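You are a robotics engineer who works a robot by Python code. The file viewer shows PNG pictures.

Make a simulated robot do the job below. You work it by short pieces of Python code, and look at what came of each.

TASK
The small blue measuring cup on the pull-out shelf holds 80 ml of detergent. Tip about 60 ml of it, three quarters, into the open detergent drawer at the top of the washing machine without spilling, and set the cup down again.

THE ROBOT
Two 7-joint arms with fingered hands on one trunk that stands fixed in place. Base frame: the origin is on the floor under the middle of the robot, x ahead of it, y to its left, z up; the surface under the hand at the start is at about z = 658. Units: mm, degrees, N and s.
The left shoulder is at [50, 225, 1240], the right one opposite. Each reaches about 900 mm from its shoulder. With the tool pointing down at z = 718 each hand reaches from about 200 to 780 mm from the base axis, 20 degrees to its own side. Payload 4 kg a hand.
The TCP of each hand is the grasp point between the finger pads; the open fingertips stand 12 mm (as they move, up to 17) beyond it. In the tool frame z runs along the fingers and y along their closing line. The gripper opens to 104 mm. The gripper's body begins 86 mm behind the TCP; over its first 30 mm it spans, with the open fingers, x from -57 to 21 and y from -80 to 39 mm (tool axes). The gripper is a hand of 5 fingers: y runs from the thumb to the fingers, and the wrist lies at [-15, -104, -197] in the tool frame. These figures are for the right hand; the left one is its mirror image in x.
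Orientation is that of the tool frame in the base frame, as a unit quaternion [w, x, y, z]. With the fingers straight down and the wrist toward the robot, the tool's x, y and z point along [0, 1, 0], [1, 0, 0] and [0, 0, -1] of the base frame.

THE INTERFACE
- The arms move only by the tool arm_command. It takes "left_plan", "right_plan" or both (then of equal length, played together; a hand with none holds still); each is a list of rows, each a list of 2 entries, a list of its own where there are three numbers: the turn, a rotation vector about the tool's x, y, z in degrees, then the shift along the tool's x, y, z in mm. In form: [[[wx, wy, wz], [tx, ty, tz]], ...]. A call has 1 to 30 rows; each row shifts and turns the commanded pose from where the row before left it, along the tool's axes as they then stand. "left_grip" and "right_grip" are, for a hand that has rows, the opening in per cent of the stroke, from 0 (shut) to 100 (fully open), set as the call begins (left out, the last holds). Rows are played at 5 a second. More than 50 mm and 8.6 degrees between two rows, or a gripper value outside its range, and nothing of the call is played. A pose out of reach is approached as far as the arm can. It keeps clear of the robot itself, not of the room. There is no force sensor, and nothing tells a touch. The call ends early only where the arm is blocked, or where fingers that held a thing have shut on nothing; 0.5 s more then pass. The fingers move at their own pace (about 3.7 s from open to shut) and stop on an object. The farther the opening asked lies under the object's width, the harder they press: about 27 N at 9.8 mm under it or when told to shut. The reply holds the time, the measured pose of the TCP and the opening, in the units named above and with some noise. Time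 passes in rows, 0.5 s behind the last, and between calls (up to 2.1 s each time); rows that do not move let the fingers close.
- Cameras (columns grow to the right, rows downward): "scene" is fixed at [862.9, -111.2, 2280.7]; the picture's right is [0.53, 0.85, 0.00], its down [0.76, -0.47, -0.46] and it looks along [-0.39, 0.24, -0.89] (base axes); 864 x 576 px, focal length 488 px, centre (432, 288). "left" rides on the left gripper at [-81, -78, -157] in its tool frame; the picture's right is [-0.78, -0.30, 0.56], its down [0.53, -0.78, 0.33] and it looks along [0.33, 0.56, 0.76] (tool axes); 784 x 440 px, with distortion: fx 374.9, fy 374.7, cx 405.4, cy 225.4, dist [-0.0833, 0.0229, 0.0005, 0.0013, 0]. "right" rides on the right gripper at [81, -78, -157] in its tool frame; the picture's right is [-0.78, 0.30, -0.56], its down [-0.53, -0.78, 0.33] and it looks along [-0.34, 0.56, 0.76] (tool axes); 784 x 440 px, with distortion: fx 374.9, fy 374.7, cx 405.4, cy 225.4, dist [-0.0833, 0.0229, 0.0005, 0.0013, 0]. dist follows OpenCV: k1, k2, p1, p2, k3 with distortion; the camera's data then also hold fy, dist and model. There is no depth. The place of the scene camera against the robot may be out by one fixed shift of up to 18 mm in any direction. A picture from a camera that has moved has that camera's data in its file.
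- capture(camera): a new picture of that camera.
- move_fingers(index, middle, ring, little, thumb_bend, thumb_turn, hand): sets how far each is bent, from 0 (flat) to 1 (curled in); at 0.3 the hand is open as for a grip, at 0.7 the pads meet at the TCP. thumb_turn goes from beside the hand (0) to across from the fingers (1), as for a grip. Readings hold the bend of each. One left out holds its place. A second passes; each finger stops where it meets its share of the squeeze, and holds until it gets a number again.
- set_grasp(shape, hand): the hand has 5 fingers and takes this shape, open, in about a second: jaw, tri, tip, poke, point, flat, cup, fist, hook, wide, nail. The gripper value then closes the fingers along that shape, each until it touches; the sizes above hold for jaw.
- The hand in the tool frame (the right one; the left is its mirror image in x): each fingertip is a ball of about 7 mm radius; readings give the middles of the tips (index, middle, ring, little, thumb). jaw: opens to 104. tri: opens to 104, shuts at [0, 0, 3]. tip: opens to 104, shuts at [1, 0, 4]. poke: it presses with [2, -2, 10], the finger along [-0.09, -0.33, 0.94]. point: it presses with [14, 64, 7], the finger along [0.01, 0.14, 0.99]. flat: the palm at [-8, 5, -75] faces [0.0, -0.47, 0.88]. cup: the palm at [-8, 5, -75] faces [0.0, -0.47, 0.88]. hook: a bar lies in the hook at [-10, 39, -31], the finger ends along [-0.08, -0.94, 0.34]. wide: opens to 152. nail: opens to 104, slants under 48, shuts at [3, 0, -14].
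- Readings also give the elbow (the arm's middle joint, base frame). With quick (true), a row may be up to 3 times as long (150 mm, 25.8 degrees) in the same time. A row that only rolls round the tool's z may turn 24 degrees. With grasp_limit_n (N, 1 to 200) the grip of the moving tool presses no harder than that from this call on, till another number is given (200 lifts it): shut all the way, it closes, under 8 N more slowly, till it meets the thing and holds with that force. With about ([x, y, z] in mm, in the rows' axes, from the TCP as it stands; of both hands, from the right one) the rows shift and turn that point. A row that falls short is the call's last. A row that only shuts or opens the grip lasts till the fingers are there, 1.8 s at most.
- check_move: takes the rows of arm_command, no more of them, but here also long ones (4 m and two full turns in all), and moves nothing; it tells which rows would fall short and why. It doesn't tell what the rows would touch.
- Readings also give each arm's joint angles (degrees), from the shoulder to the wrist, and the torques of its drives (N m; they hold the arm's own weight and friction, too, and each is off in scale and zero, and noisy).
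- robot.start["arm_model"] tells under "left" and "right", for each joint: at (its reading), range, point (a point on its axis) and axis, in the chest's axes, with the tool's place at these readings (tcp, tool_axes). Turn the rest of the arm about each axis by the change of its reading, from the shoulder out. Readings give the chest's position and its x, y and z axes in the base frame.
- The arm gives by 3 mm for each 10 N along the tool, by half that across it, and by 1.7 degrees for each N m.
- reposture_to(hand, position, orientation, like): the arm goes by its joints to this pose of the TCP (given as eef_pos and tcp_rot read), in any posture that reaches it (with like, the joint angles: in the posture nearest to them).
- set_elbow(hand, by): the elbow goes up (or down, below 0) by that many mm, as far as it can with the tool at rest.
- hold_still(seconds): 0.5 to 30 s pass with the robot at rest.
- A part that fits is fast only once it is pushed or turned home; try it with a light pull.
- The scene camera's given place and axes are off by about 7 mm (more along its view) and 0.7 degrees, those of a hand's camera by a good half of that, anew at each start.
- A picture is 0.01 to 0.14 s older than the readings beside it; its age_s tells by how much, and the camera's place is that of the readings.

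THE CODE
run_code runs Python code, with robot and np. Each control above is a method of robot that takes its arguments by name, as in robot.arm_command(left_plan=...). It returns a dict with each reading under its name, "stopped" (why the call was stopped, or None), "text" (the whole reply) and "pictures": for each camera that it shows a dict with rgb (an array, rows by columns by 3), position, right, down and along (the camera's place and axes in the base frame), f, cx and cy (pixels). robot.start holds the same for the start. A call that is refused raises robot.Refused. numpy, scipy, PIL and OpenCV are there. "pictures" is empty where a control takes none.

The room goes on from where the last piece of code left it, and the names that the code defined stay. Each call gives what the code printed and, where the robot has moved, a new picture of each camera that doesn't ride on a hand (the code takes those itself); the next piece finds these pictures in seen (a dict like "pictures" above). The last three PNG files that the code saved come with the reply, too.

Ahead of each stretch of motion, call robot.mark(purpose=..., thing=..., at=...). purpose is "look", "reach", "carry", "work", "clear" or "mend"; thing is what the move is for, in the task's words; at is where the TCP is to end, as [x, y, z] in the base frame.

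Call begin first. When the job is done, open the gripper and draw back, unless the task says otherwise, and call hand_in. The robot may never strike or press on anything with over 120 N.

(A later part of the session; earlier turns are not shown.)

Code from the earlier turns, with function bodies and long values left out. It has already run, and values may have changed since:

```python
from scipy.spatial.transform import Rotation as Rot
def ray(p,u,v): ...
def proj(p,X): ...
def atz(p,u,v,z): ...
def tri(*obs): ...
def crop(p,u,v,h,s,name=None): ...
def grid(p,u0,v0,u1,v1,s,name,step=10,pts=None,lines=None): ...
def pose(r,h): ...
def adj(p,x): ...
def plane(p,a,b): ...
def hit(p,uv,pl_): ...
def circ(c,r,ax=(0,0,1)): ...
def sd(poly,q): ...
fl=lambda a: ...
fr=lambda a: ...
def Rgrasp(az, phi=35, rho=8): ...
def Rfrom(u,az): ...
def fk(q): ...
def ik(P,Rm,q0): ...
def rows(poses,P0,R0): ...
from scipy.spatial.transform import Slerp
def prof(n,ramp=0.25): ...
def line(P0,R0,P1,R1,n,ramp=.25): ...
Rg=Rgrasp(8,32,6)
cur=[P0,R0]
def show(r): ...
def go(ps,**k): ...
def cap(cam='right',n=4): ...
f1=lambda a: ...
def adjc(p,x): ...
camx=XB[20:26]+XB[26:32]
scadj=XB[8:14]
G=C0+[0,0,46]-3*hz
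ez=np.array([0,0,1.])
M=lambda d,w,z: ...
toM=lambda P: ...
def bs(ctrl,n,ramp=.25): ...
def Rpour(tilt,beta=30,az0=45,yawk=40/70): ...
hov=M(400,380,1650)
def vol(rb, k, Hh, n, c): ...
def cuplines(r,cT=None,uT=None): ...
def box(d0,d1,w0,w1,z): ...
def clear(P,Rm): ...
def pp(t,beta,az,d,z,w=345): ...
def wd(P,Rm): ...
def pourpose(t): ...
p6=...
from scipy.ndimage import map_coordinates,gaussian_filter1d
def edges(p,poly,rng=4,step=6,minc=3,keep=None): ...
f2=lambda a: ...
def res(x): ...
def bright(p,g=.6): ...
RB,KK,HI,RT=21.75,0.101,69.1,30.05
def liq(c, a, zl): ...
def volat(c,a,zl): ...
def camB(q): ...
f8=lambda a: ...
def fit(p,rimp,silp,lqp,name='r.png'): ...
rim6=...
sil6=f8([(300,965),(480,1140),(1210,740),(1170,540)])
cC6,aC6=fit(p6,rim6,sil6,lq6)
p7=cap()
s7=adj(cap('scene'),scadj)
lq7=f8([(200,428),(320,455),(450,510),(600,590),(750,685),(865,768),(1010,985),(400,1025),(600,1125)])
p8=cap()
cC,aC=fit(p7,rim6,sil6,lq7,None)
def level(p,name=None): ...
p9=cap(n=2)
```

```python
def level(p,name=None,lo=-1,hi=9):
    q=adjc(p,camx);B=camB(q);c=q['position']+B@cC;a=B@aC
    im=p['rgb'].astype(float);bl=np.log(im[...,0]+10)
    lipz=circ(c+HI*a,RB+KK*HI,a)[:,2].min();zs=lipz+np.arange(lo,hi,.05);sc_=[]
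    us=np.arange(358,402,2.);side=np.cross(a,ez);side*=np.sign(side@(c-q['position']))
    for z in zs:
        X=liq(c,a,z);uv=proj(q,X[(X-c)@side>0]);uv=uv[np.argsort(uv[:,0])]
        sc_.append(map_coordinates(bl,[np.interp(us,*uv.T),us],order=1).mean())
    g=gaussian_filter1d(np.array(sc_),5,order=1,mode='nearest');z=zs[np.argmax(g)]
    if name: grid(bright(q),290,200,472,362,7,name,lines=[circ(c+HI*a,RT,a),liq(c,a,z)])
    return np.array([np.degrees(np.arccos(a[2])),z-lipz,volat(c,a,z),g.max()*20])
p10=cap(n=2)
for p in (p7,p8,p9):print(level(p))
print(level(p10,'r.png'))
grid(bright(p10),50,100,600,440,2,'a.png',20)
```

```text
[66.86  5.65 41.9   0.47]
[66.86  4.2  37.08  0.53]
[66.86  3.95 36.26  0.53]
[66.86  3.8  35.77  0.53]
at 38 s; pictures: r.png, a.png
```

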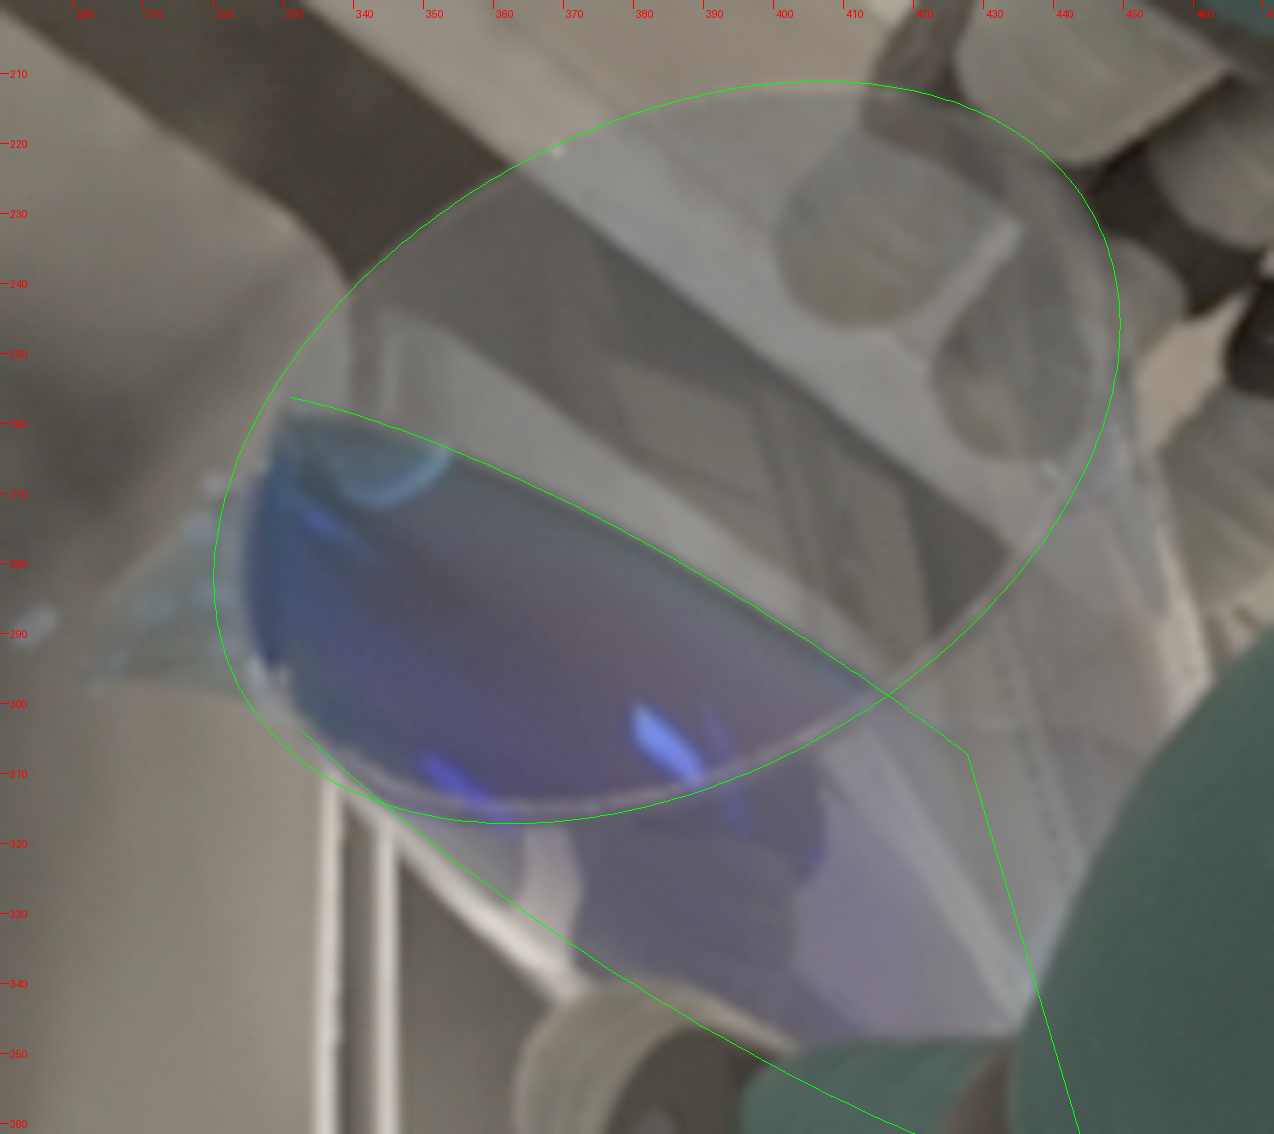

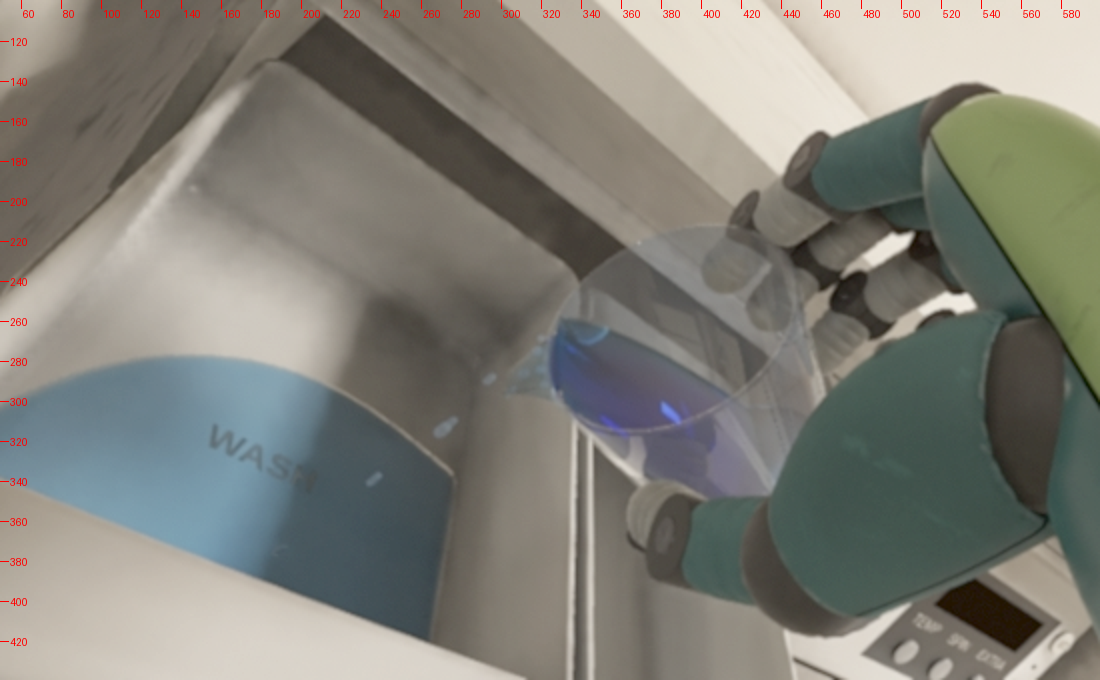

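```python
r=go([pourpose(67+7.5*k) for k in prof(6,.3)])
hist=[]
for i in range(8):
    p=cap(n=1);l=level(p,lo=2,hi=10);hist.append(p);print(r['time_s'],l)
    if l[2]<=21.8:break
    r=robot.hold_still(seconds=0.5)
r11=go([pourpose(74.5-24.5*k) for k in prof(6,.25)])
p11=cap(n=2)
level(hist[-1],'a.png',2,10)
grid(bright(p11),310,200,472,362,8,'r.png')
grid(bright(p11),50,100,600,440,2,'b.png',20)
```

```text
t 39.6 stop None P [ 598.6  121.4 1593.7] dP [ 1.46 -0.39  0.7 ] dR [ 0.21 -0.06  0.1 ] w 47.6
 q [134.2, 1.4, -78.2, 43.4, 100.4, -58.3, -1.5] elbow [296.8, -215.7, 1485.6] 
 bend [0.49, 0.51, 0.55, 0.56, 0.53, 1.0] [[5.8, 33.8, 3.8], [-10.7, 31.9, 4.3], [-27.4, 26.9, 0.8], [-41.3, 27.8, -11.4], [0.3, -31.0, 2.7]]
39.6 [74.2   5.95 26.51  0.02]
40.4 [74.19  5.   23.71  0.08]
41.2 [74.19  4.55 22.38  0.11]
42.0 [74.19  4.3  21.67  0.13]
t 44.0 stop None P [ 600.1  113.9 1594.6] dP [ 0.13 -0.4   0.1 ] dR [-0.04 -0.02 -0.07] w 47.6
 q [135.7, -2.0, -79.1, 34.5, 100.9, -65.8, 21.6] elbow [290.2, -191.4, 1490.3] 
 bend [0.49, 0.51, 0.55, 0.56, 0.53, 1.0] [[5.8, 33.8, 3.8], [-10.7, 31.9, 4.3], [-27.4, 26.9, 0.8], [-41.3, 27.8, -11.4], [0.3, -31.0, 2.7]]
at 44 s; pictures: scene, a.png, r.png, b.png
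```

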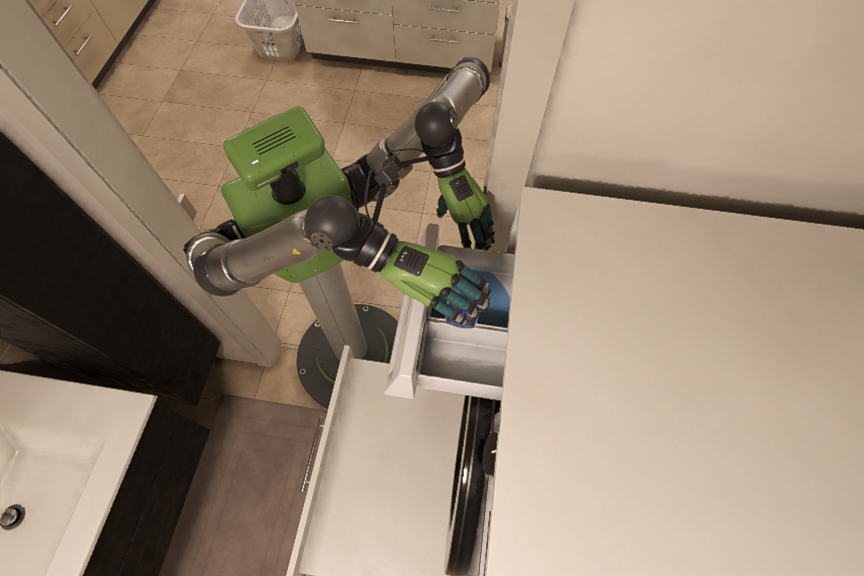

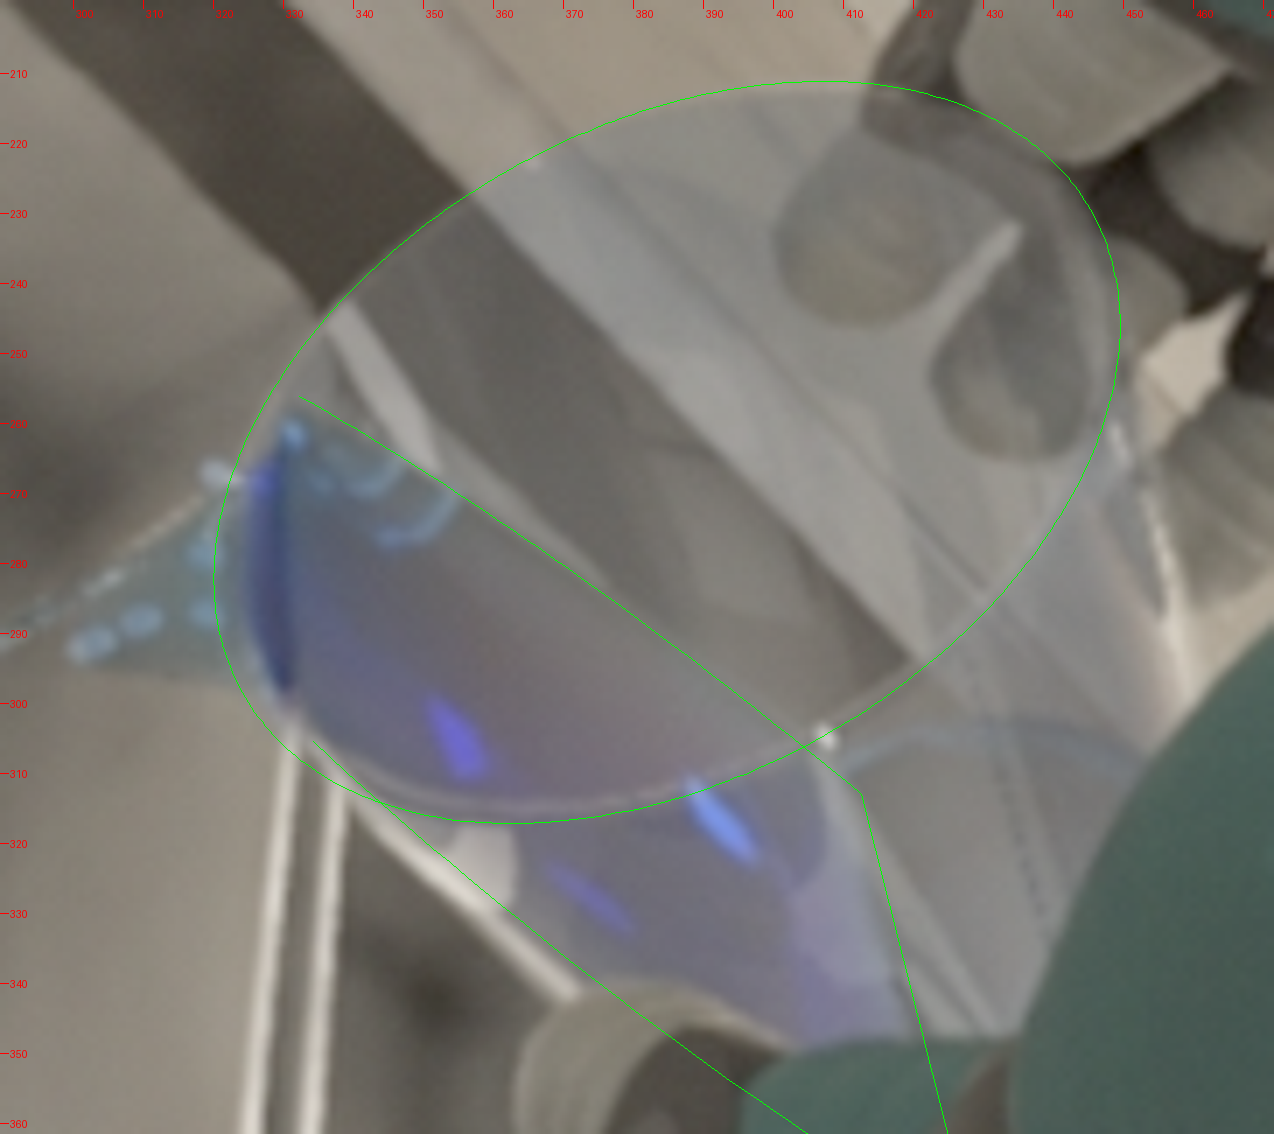

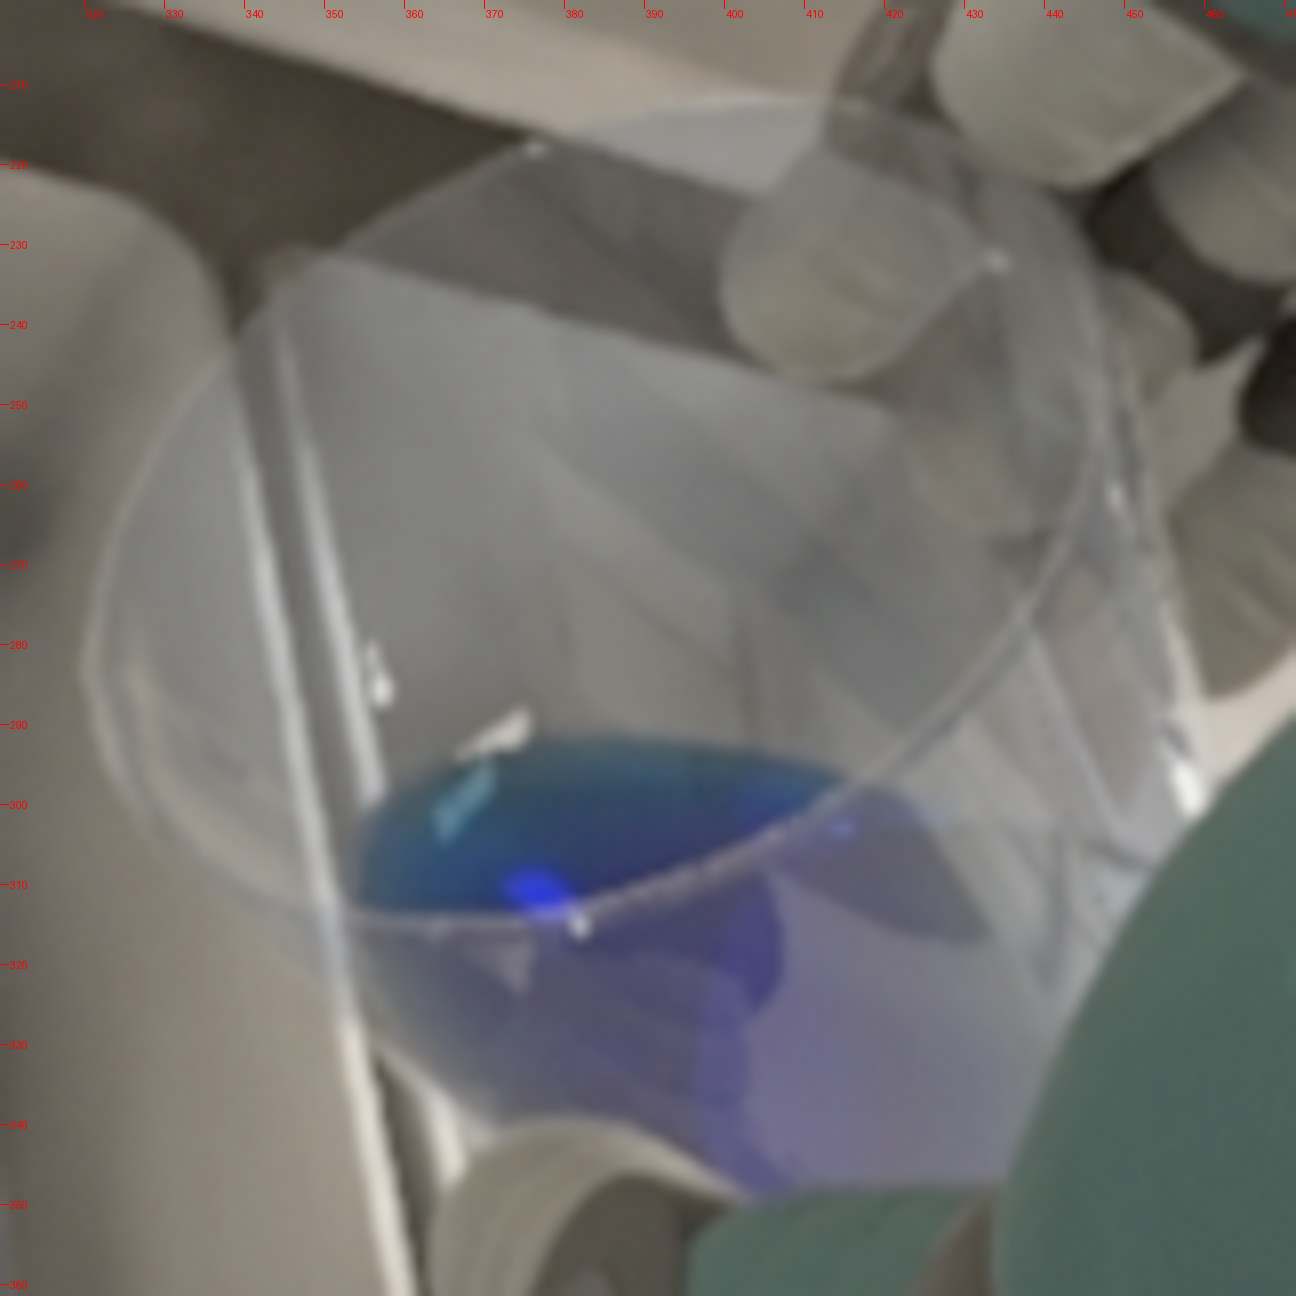

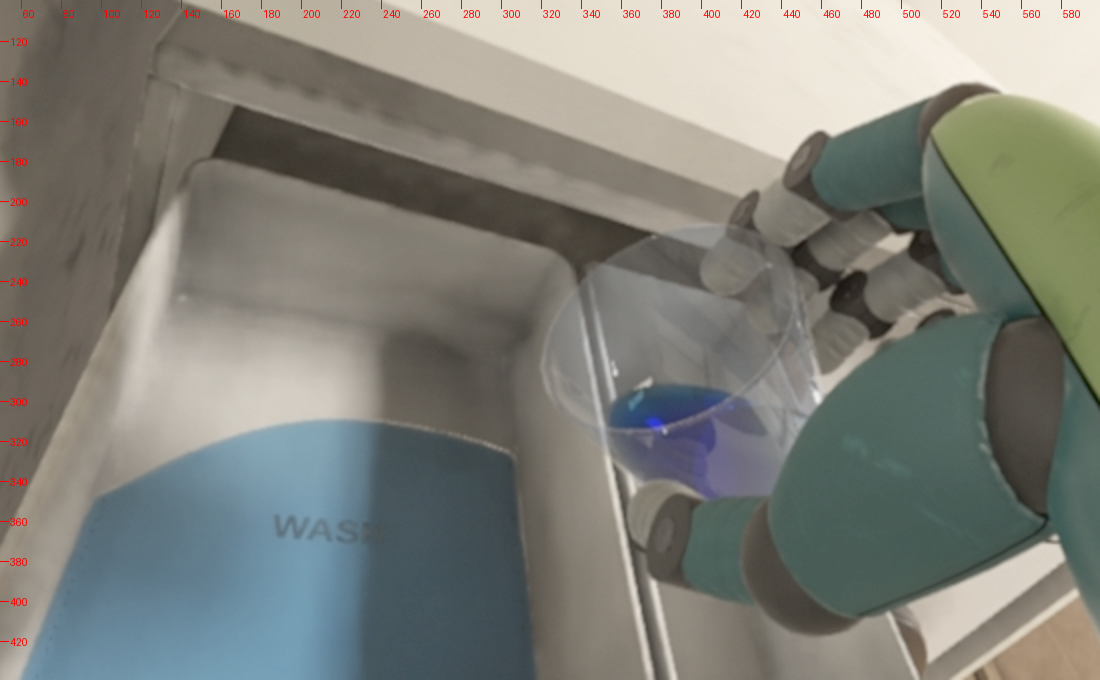

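```python
lq11=f8([(352,880),(372,820),(440,768),(600,732),(740,745),(845,775),(910,802),(372,985),(430,1060)])
fit(p11,rim6,sil6,lq11,'r.png')
p12=cap();print(np.abs(p12['rgb'].astype(float)-p11['rgb'])[280:340,345:430].mean())
fit(p12,rim6,sil6,lq11,'a.png')
# return path
Rh=Rgrasp(40,32,6)
s=np.clip(prof(12,.35),0,1);sl=Slerp([0,1],Rot.from_matrix([cur[1],Rh]))
outp=[((1-k)**2*cur[0]+2*k*(1-k)*M(465,385,1648)+k*k*hov,sl(k).as_matrix()) for k in s]
print(np.min([clear(*p) for p in outp],0))
ab=G+[0,0,25]
way=bs([np.r_[hov,40],np.r_[M(305,510,1665),28],np.r_[M(285,650,1520),14],np.r_[M(300,670,1100),9],np.r_[ab,8]],30,.25)
back=[(x[:3],Rgrasp(x[3],32,6)) for x in way]
print(np.linalg.norm(np.diff(way[:,:3],axis=0),axis=1).max(),np.min([clear(*p) for p in back],0))
print(robot.check_move(right_plan=rows(outp[1::2]+back[1::2]+[(G,Rg)],*cur))['text'])
```

```text
x [   0.55    0.17   -0.19    0.11   -0.08    0.16 1573.11] rms 0.5832650304766872 tilt 49.85421509623772 head -15.056893901967669 V 22.753350700217023
3.0623529411764707
x [   0.55    0.17   -0.19    0.11   -0.08    0.16 1573.11] rms 0.5832650304766872 tilt 49.85421509623772 head -15.056893901967669 V 22.753350700217023
[19.75 24.1  27.13]
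44.69862038953116 [ 42.1  122.16  84.97]
every row is in reach
right fingertips at the last pose, as now bent (base frame): [[754.0, -204.0, 711.0], [747.0, -210.0, 696.0], [736.0, -215.0, 684.0], [723.0, -228.0, 678.0], [710.0, -158.0, 699.0]]
at 44 s; pictures: scene, r.png, a.png
```

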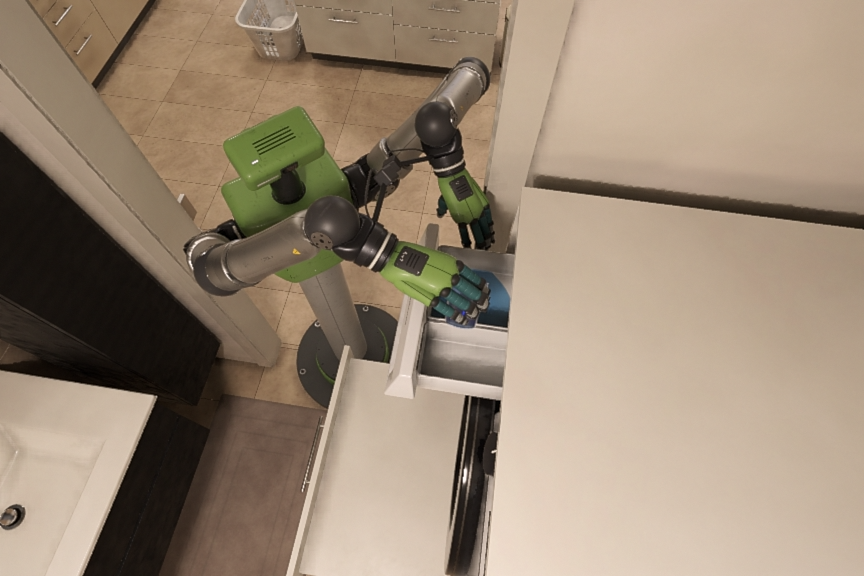

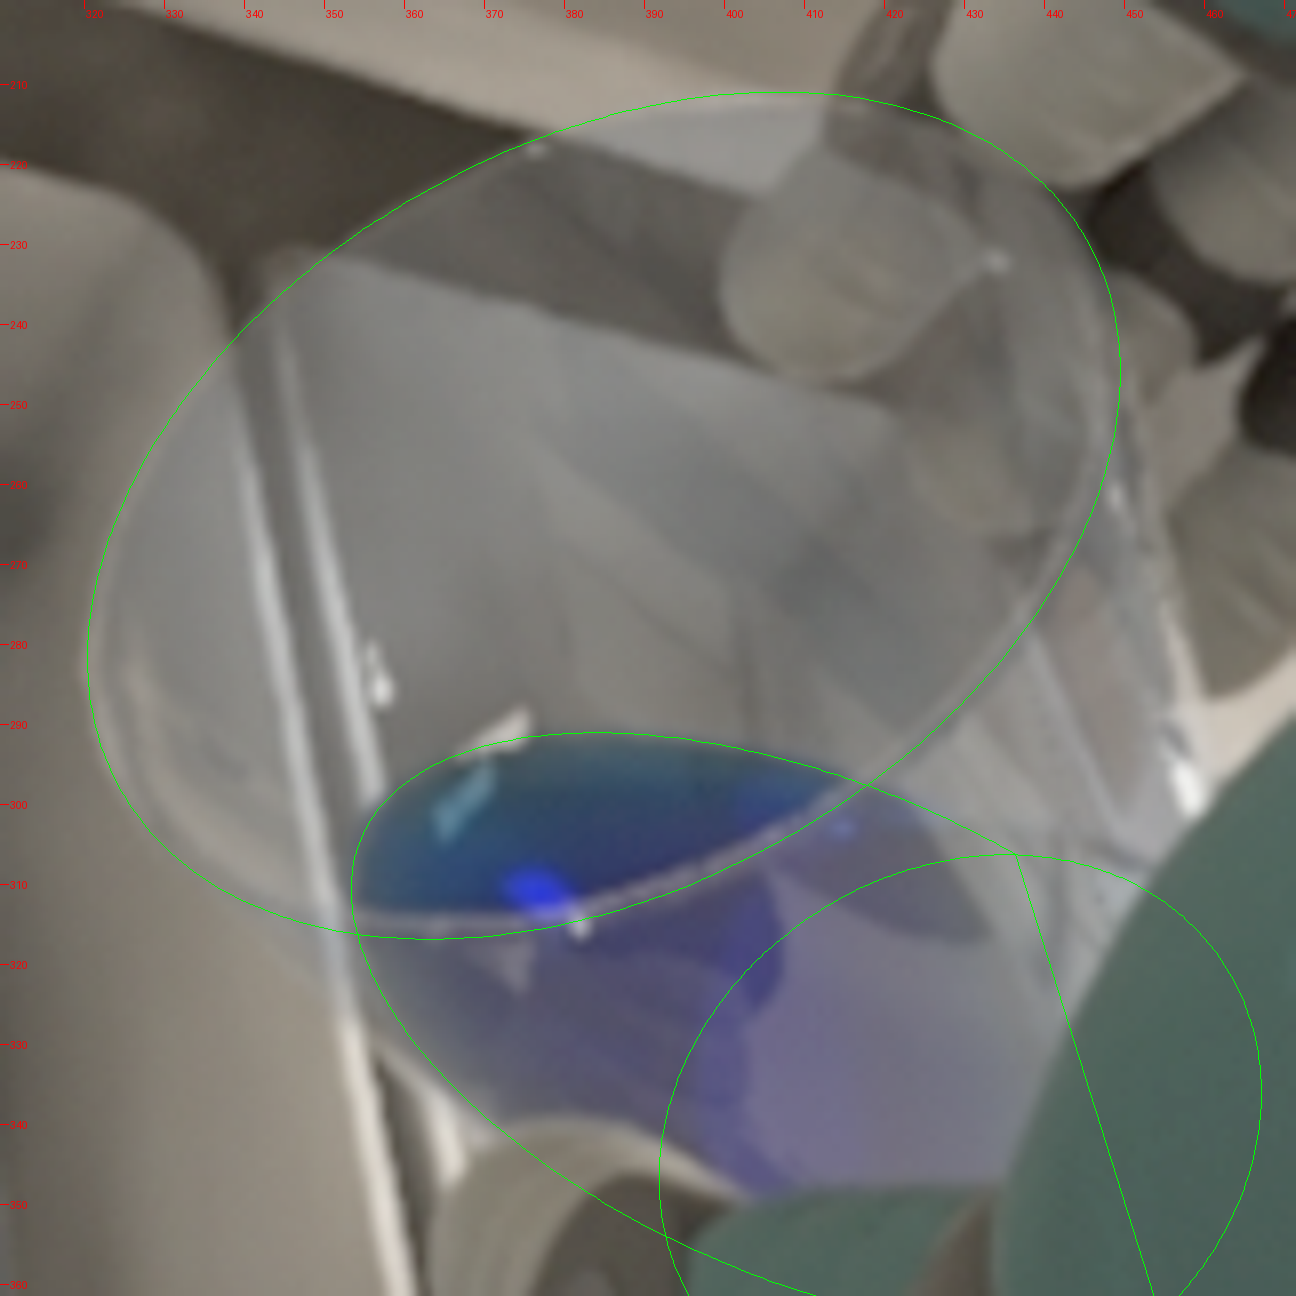

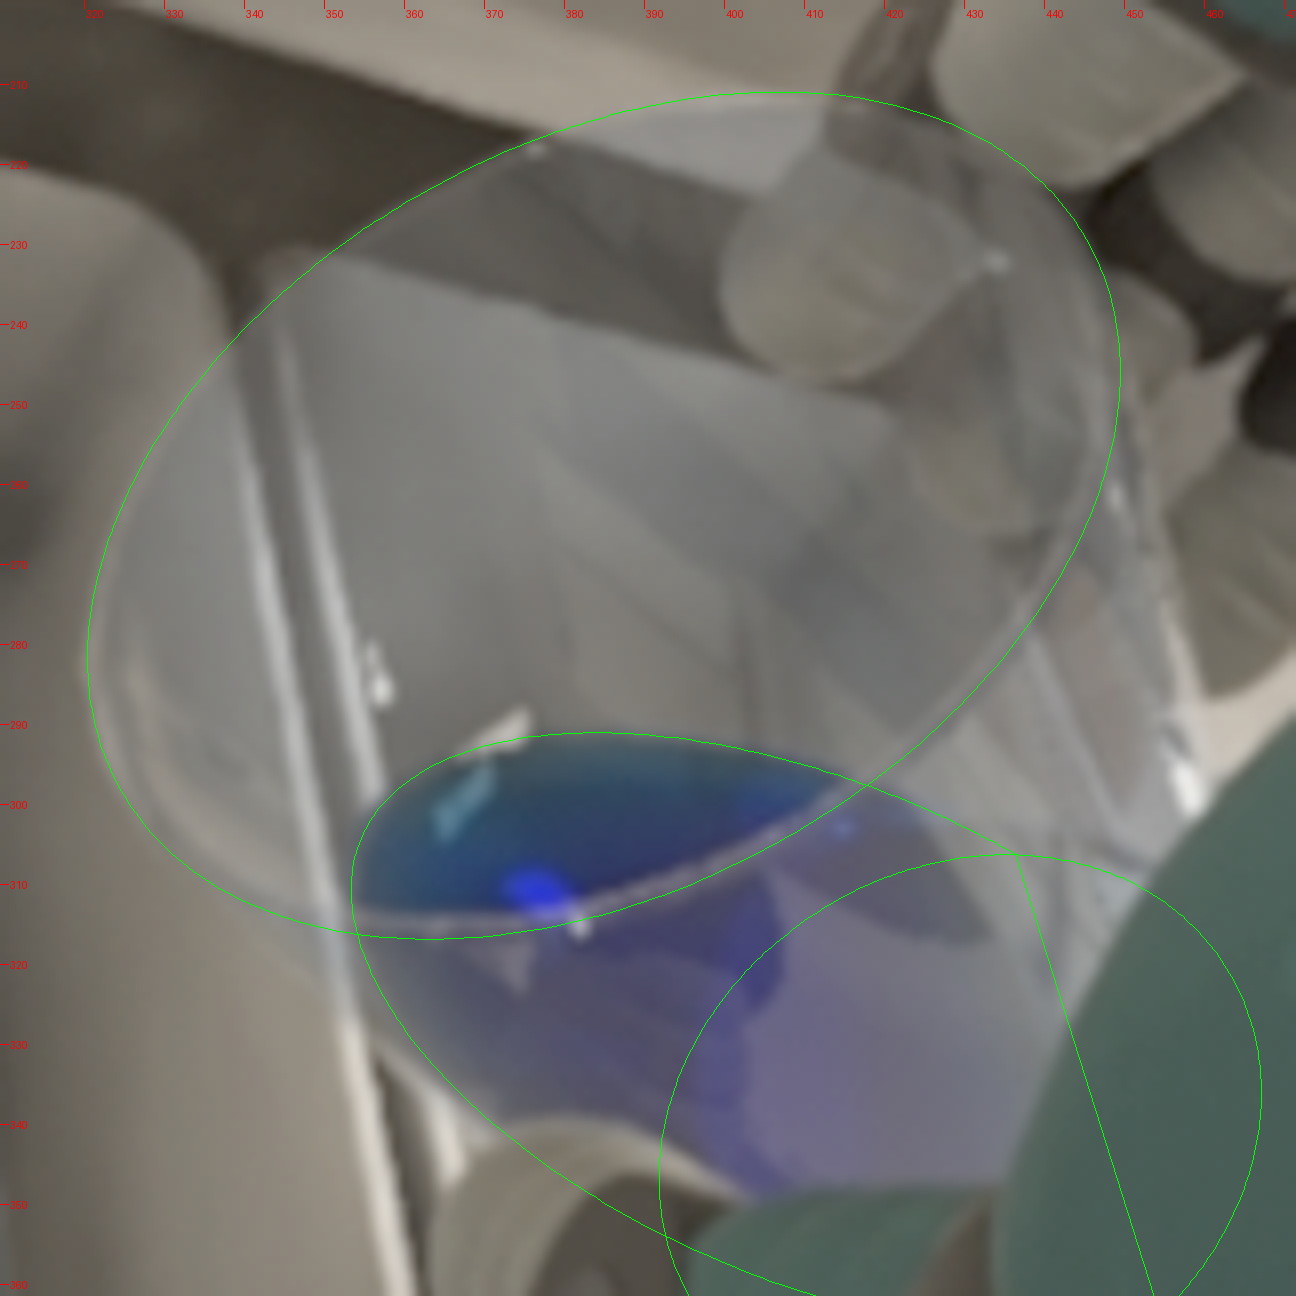

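```python
robot.mark(purpose='carry',thing='small blue measuring cup',at=G.tolist())
r=go(outp)
if r['stopped'] is None:
    r13=go(back)
    p13=cap();q=adjc(p13,camx);B=camB(q);c=q['position']+B@cC;a=B@aC;print(c,a)
    grid(q,250,170,520,440,5,'r.png',lines=[circ(c+HI*a,RT,a),circ(c,RB,a),circ(c+13.5*a,RB+1.35,a)])
```

```text
t 46.6 stop None P [ 550.4   61.3 1648.9] dP [ 2.19 -0.86 -1.1 ] dR [-0.12  0.29  0.2 ] w 47.6
 q [142.4, 13.3, -83.8, 57.3, 98.4, -67.1, 91.7] elbow [257.5, -285.9, 1516.0] 
 bend [0.49, 0.51, 0.55, 0.56, 0.53, 1.0] [[5.8, 33.8, 3.8], [-10.7, 31.9, 4.3], [-27.4, 26.9, 0.8], [-41.3, 27.8, -11.4], [0.3, -31.0, 2.7]]
t 53.6 stop None P [ 728.1 -182.4  729.3] dP [1.89 0.01 0.3 ] dR [ 0.14 -0.18  0.13] w 47.6
 q [28.4, 12.2, -33.7, 48.1, -59.9, -17.6, 158.0] elbow [226.9, -288.2, 945.0] 
 bend [0.49, 0.51, 0.55, 0.56, 0.53, 1.0] [[5.8, 33.8, 3.8], [-10.7, 31.9, 4.3], [-27.4, 26.9, 0.8], [-41.3, 27.8, -11.4], [0.3, -31.0, 2.7]]
[ 726.2  -179.22  687.61] [ 0.01 -0.01  1.  ]
at 54 s; pictures: scene, r.png
```

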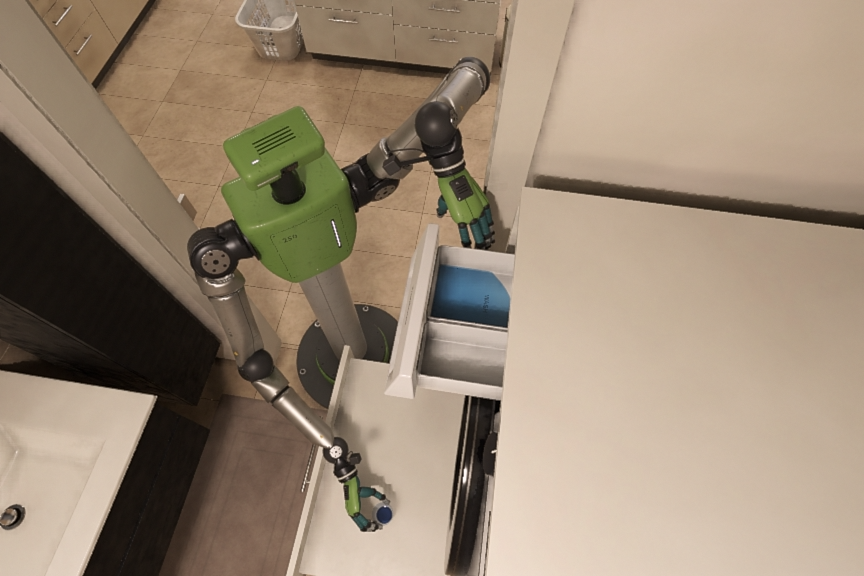

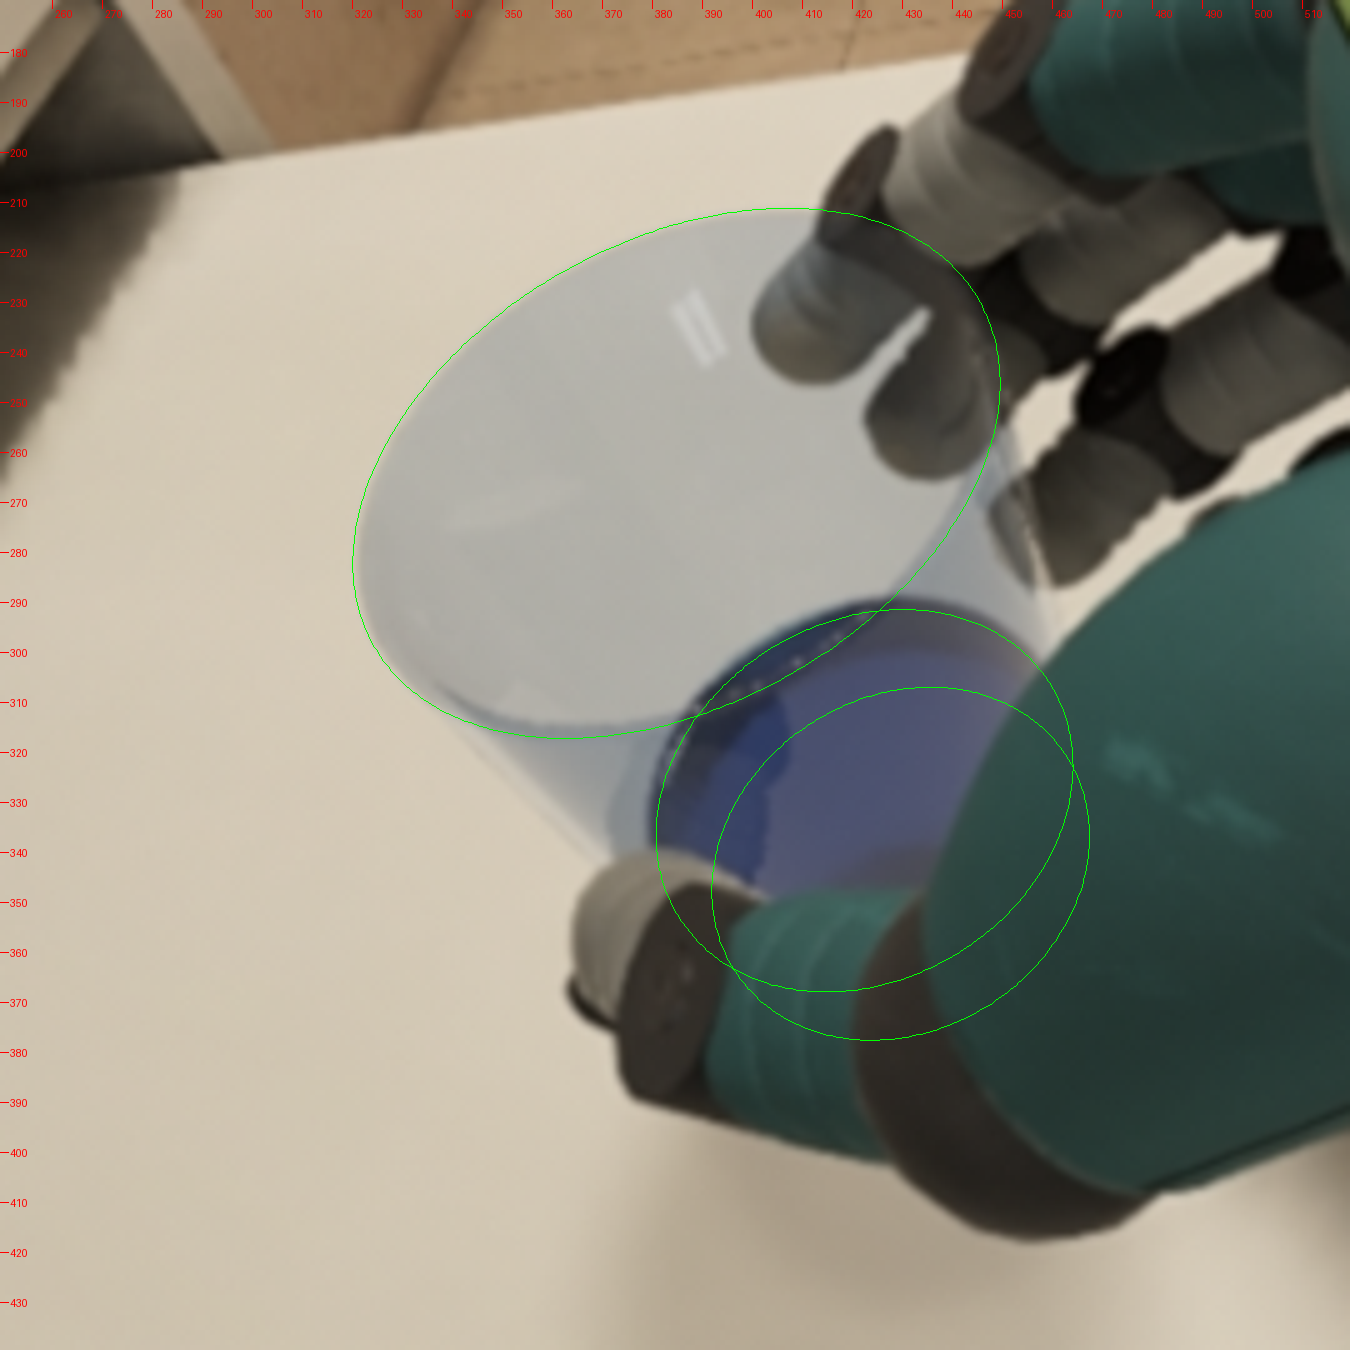

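```python
Gd=G+[-5,0,-1.2]
print(ik(Gd,Rg,np.array(r13['right_joint angles'])))
robot.mark(purpose='carry',thing='small blue measuring cup',at=Gd.tolist())
r14=go(line(*cur,Gd,Rg,6,.5))
p14=cap()
ok=abs(r14['right_eef_pos'][2]-703.4)<1.8
print(ok)
if ok:
    robot.mark(purpose='clear',thing='small blue measuring cup',at=(Gd-130*Rg[:,2]+[0,0,50]).tolist())
    r15=go([tuple(cur)],right_grip=100)
    p15=cap()
    grid(p15,250,170,520,440,4,'a.png')
grid(p14,250,170,520,440,4,'r.png')
```

```text
(array([ 26.84,   5.79, -20.06,  41.18, -87.58, -11.56, 172.  ]), np.float64(1.1672651661533089))
t 58.4 stop None P [ 720.9 -183.2  702.8] dP [-0.31 -0.79  0.  ] dR [ 0.14 -0.18  0.13] w 47.6
 q [26.2, -3.0, 5.1, 40.1, 19.9, 3.3, 39.9] elbow [223.8, -207.3, 933.4] 
 bend [0.49, 0.51, 0.55, 0.56, 0.53, 1.0] [[5.8, 33.8, 3.8], [-10.7, 31.9, 4.3], [-27.4, 26.9, 0.8], [-41.3, 27.8, -11.4], [0.3, -31.0, 2.7]]
True
t 60.3 stop None P [ 722.6 -183.1  702.7] dP [ 1.39 -0.69 -0.1 ] dR [ 0.12 -0.13  0.09] w 96.5
 q [26.2, -3.0, 5.0, 40.0, 20.0, 3.3, 40.0] elbow [223.8, -207.3, 933.4] 
 bend [0.31, 0.3, 0.3, 0.3, 0.33, 0.97] [[6.1, 58.4, 4.3], [-10.9, 58.5, 3.7], [-27.1, 59.4, -0.4], [-42.5, 57.0, -18.9], [-0.4, -59.5, 2.9]]
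at 61 s; pictures: scene, a.png, r.png
```

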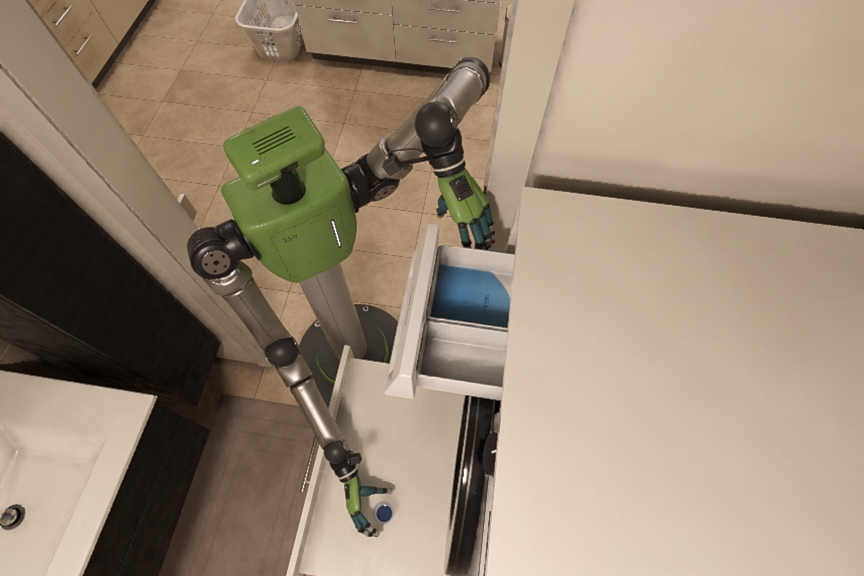

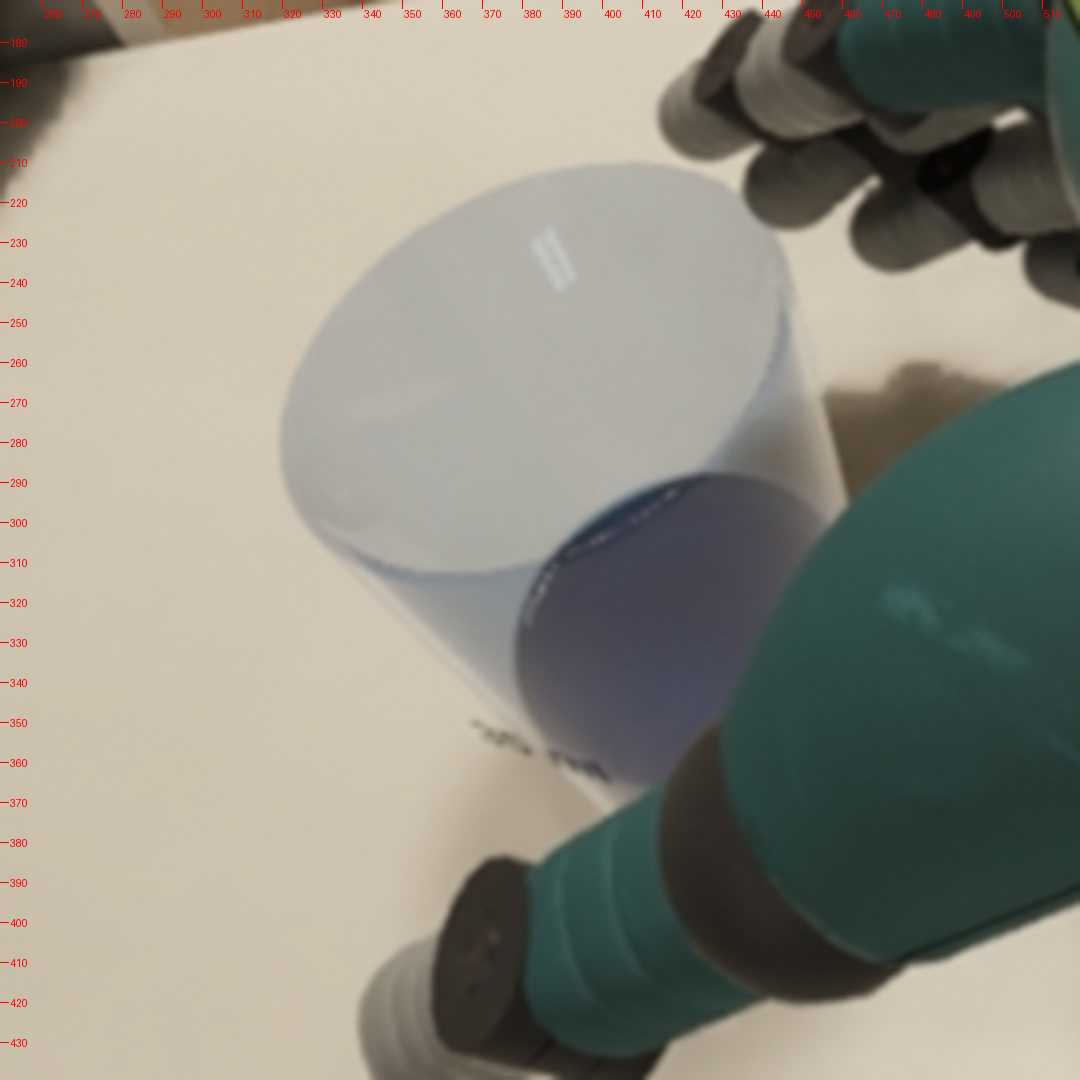

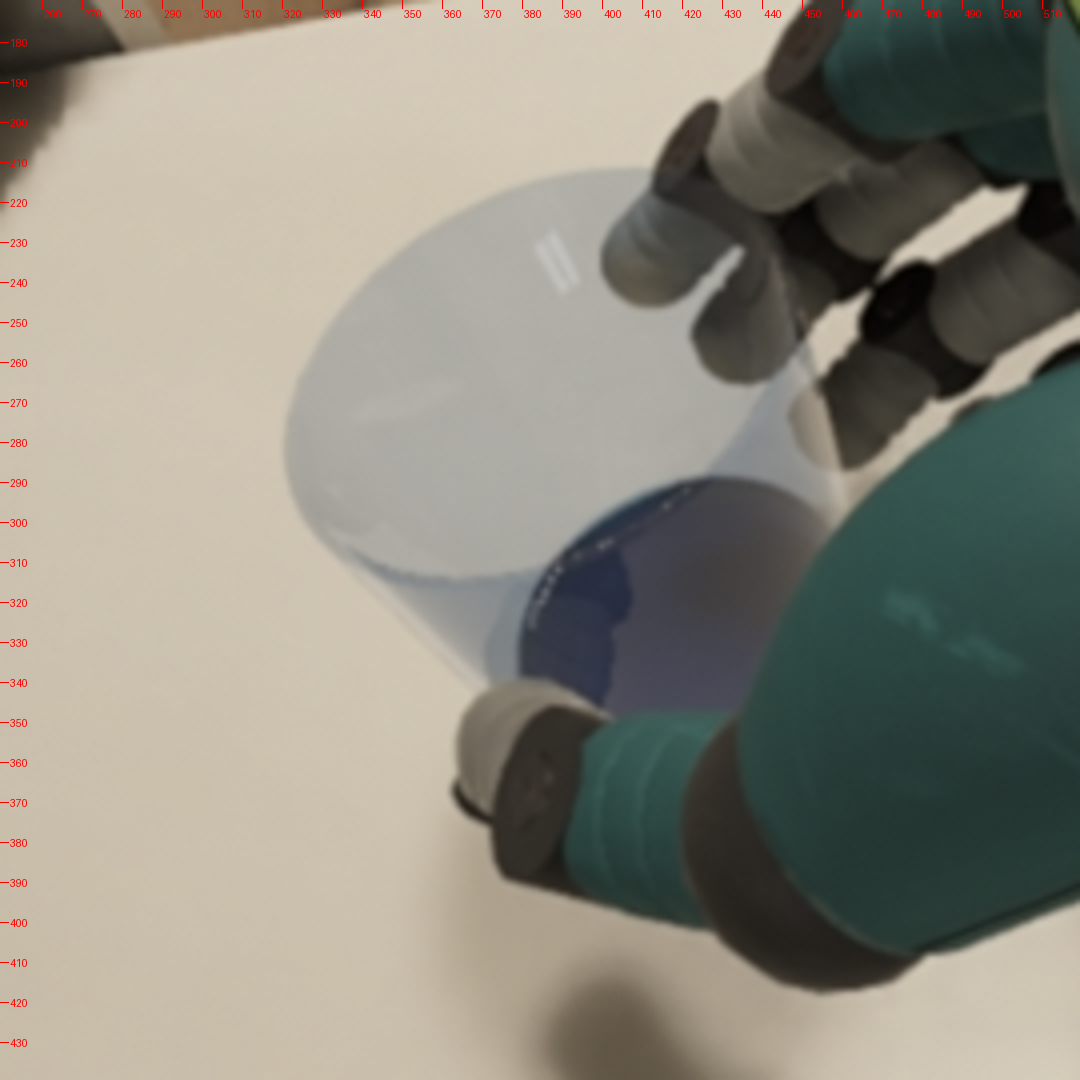

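```python
end=Gd-130*Rg[:,2]+[0,0,50]
way=bs([Gd,Gd-75*Rg[:,2],end],8,.35)
r16=go([(x,Rg) for x in way])
p16=cap();s16=cap('scene')
grid(p16,0,0,784,440,2,'a.png',50)
grid(p16,250,300,390,440,9,'r.png')
grid(s16,280,200,540,576,4,'s.png',50)
```

```text
t 65.1 stop None P [ 635.  -250.2  820.4] dP [ 1.89 -1.12 -0.91] dR [0.03 0.11 0.08] w 96.2
 q [5.1, 0.4, 8.5, 89.7, 12.1, -26.5, 51.4] elbow [101.9, -231.6, 893.4] 
 bend [0.31, 0.3, 0.3, 0.3, 0.33, 0.97] [[6.6, 59.5, 2.8], [-10.9, 58.5, 3.7], [-27.1, 59.4, -0.4], [-42.5, 57.0, -18.9], [-0.4, -59.5, 2.9]]
at 67 s; pictures: scene, a.png, r.png, s.png
```

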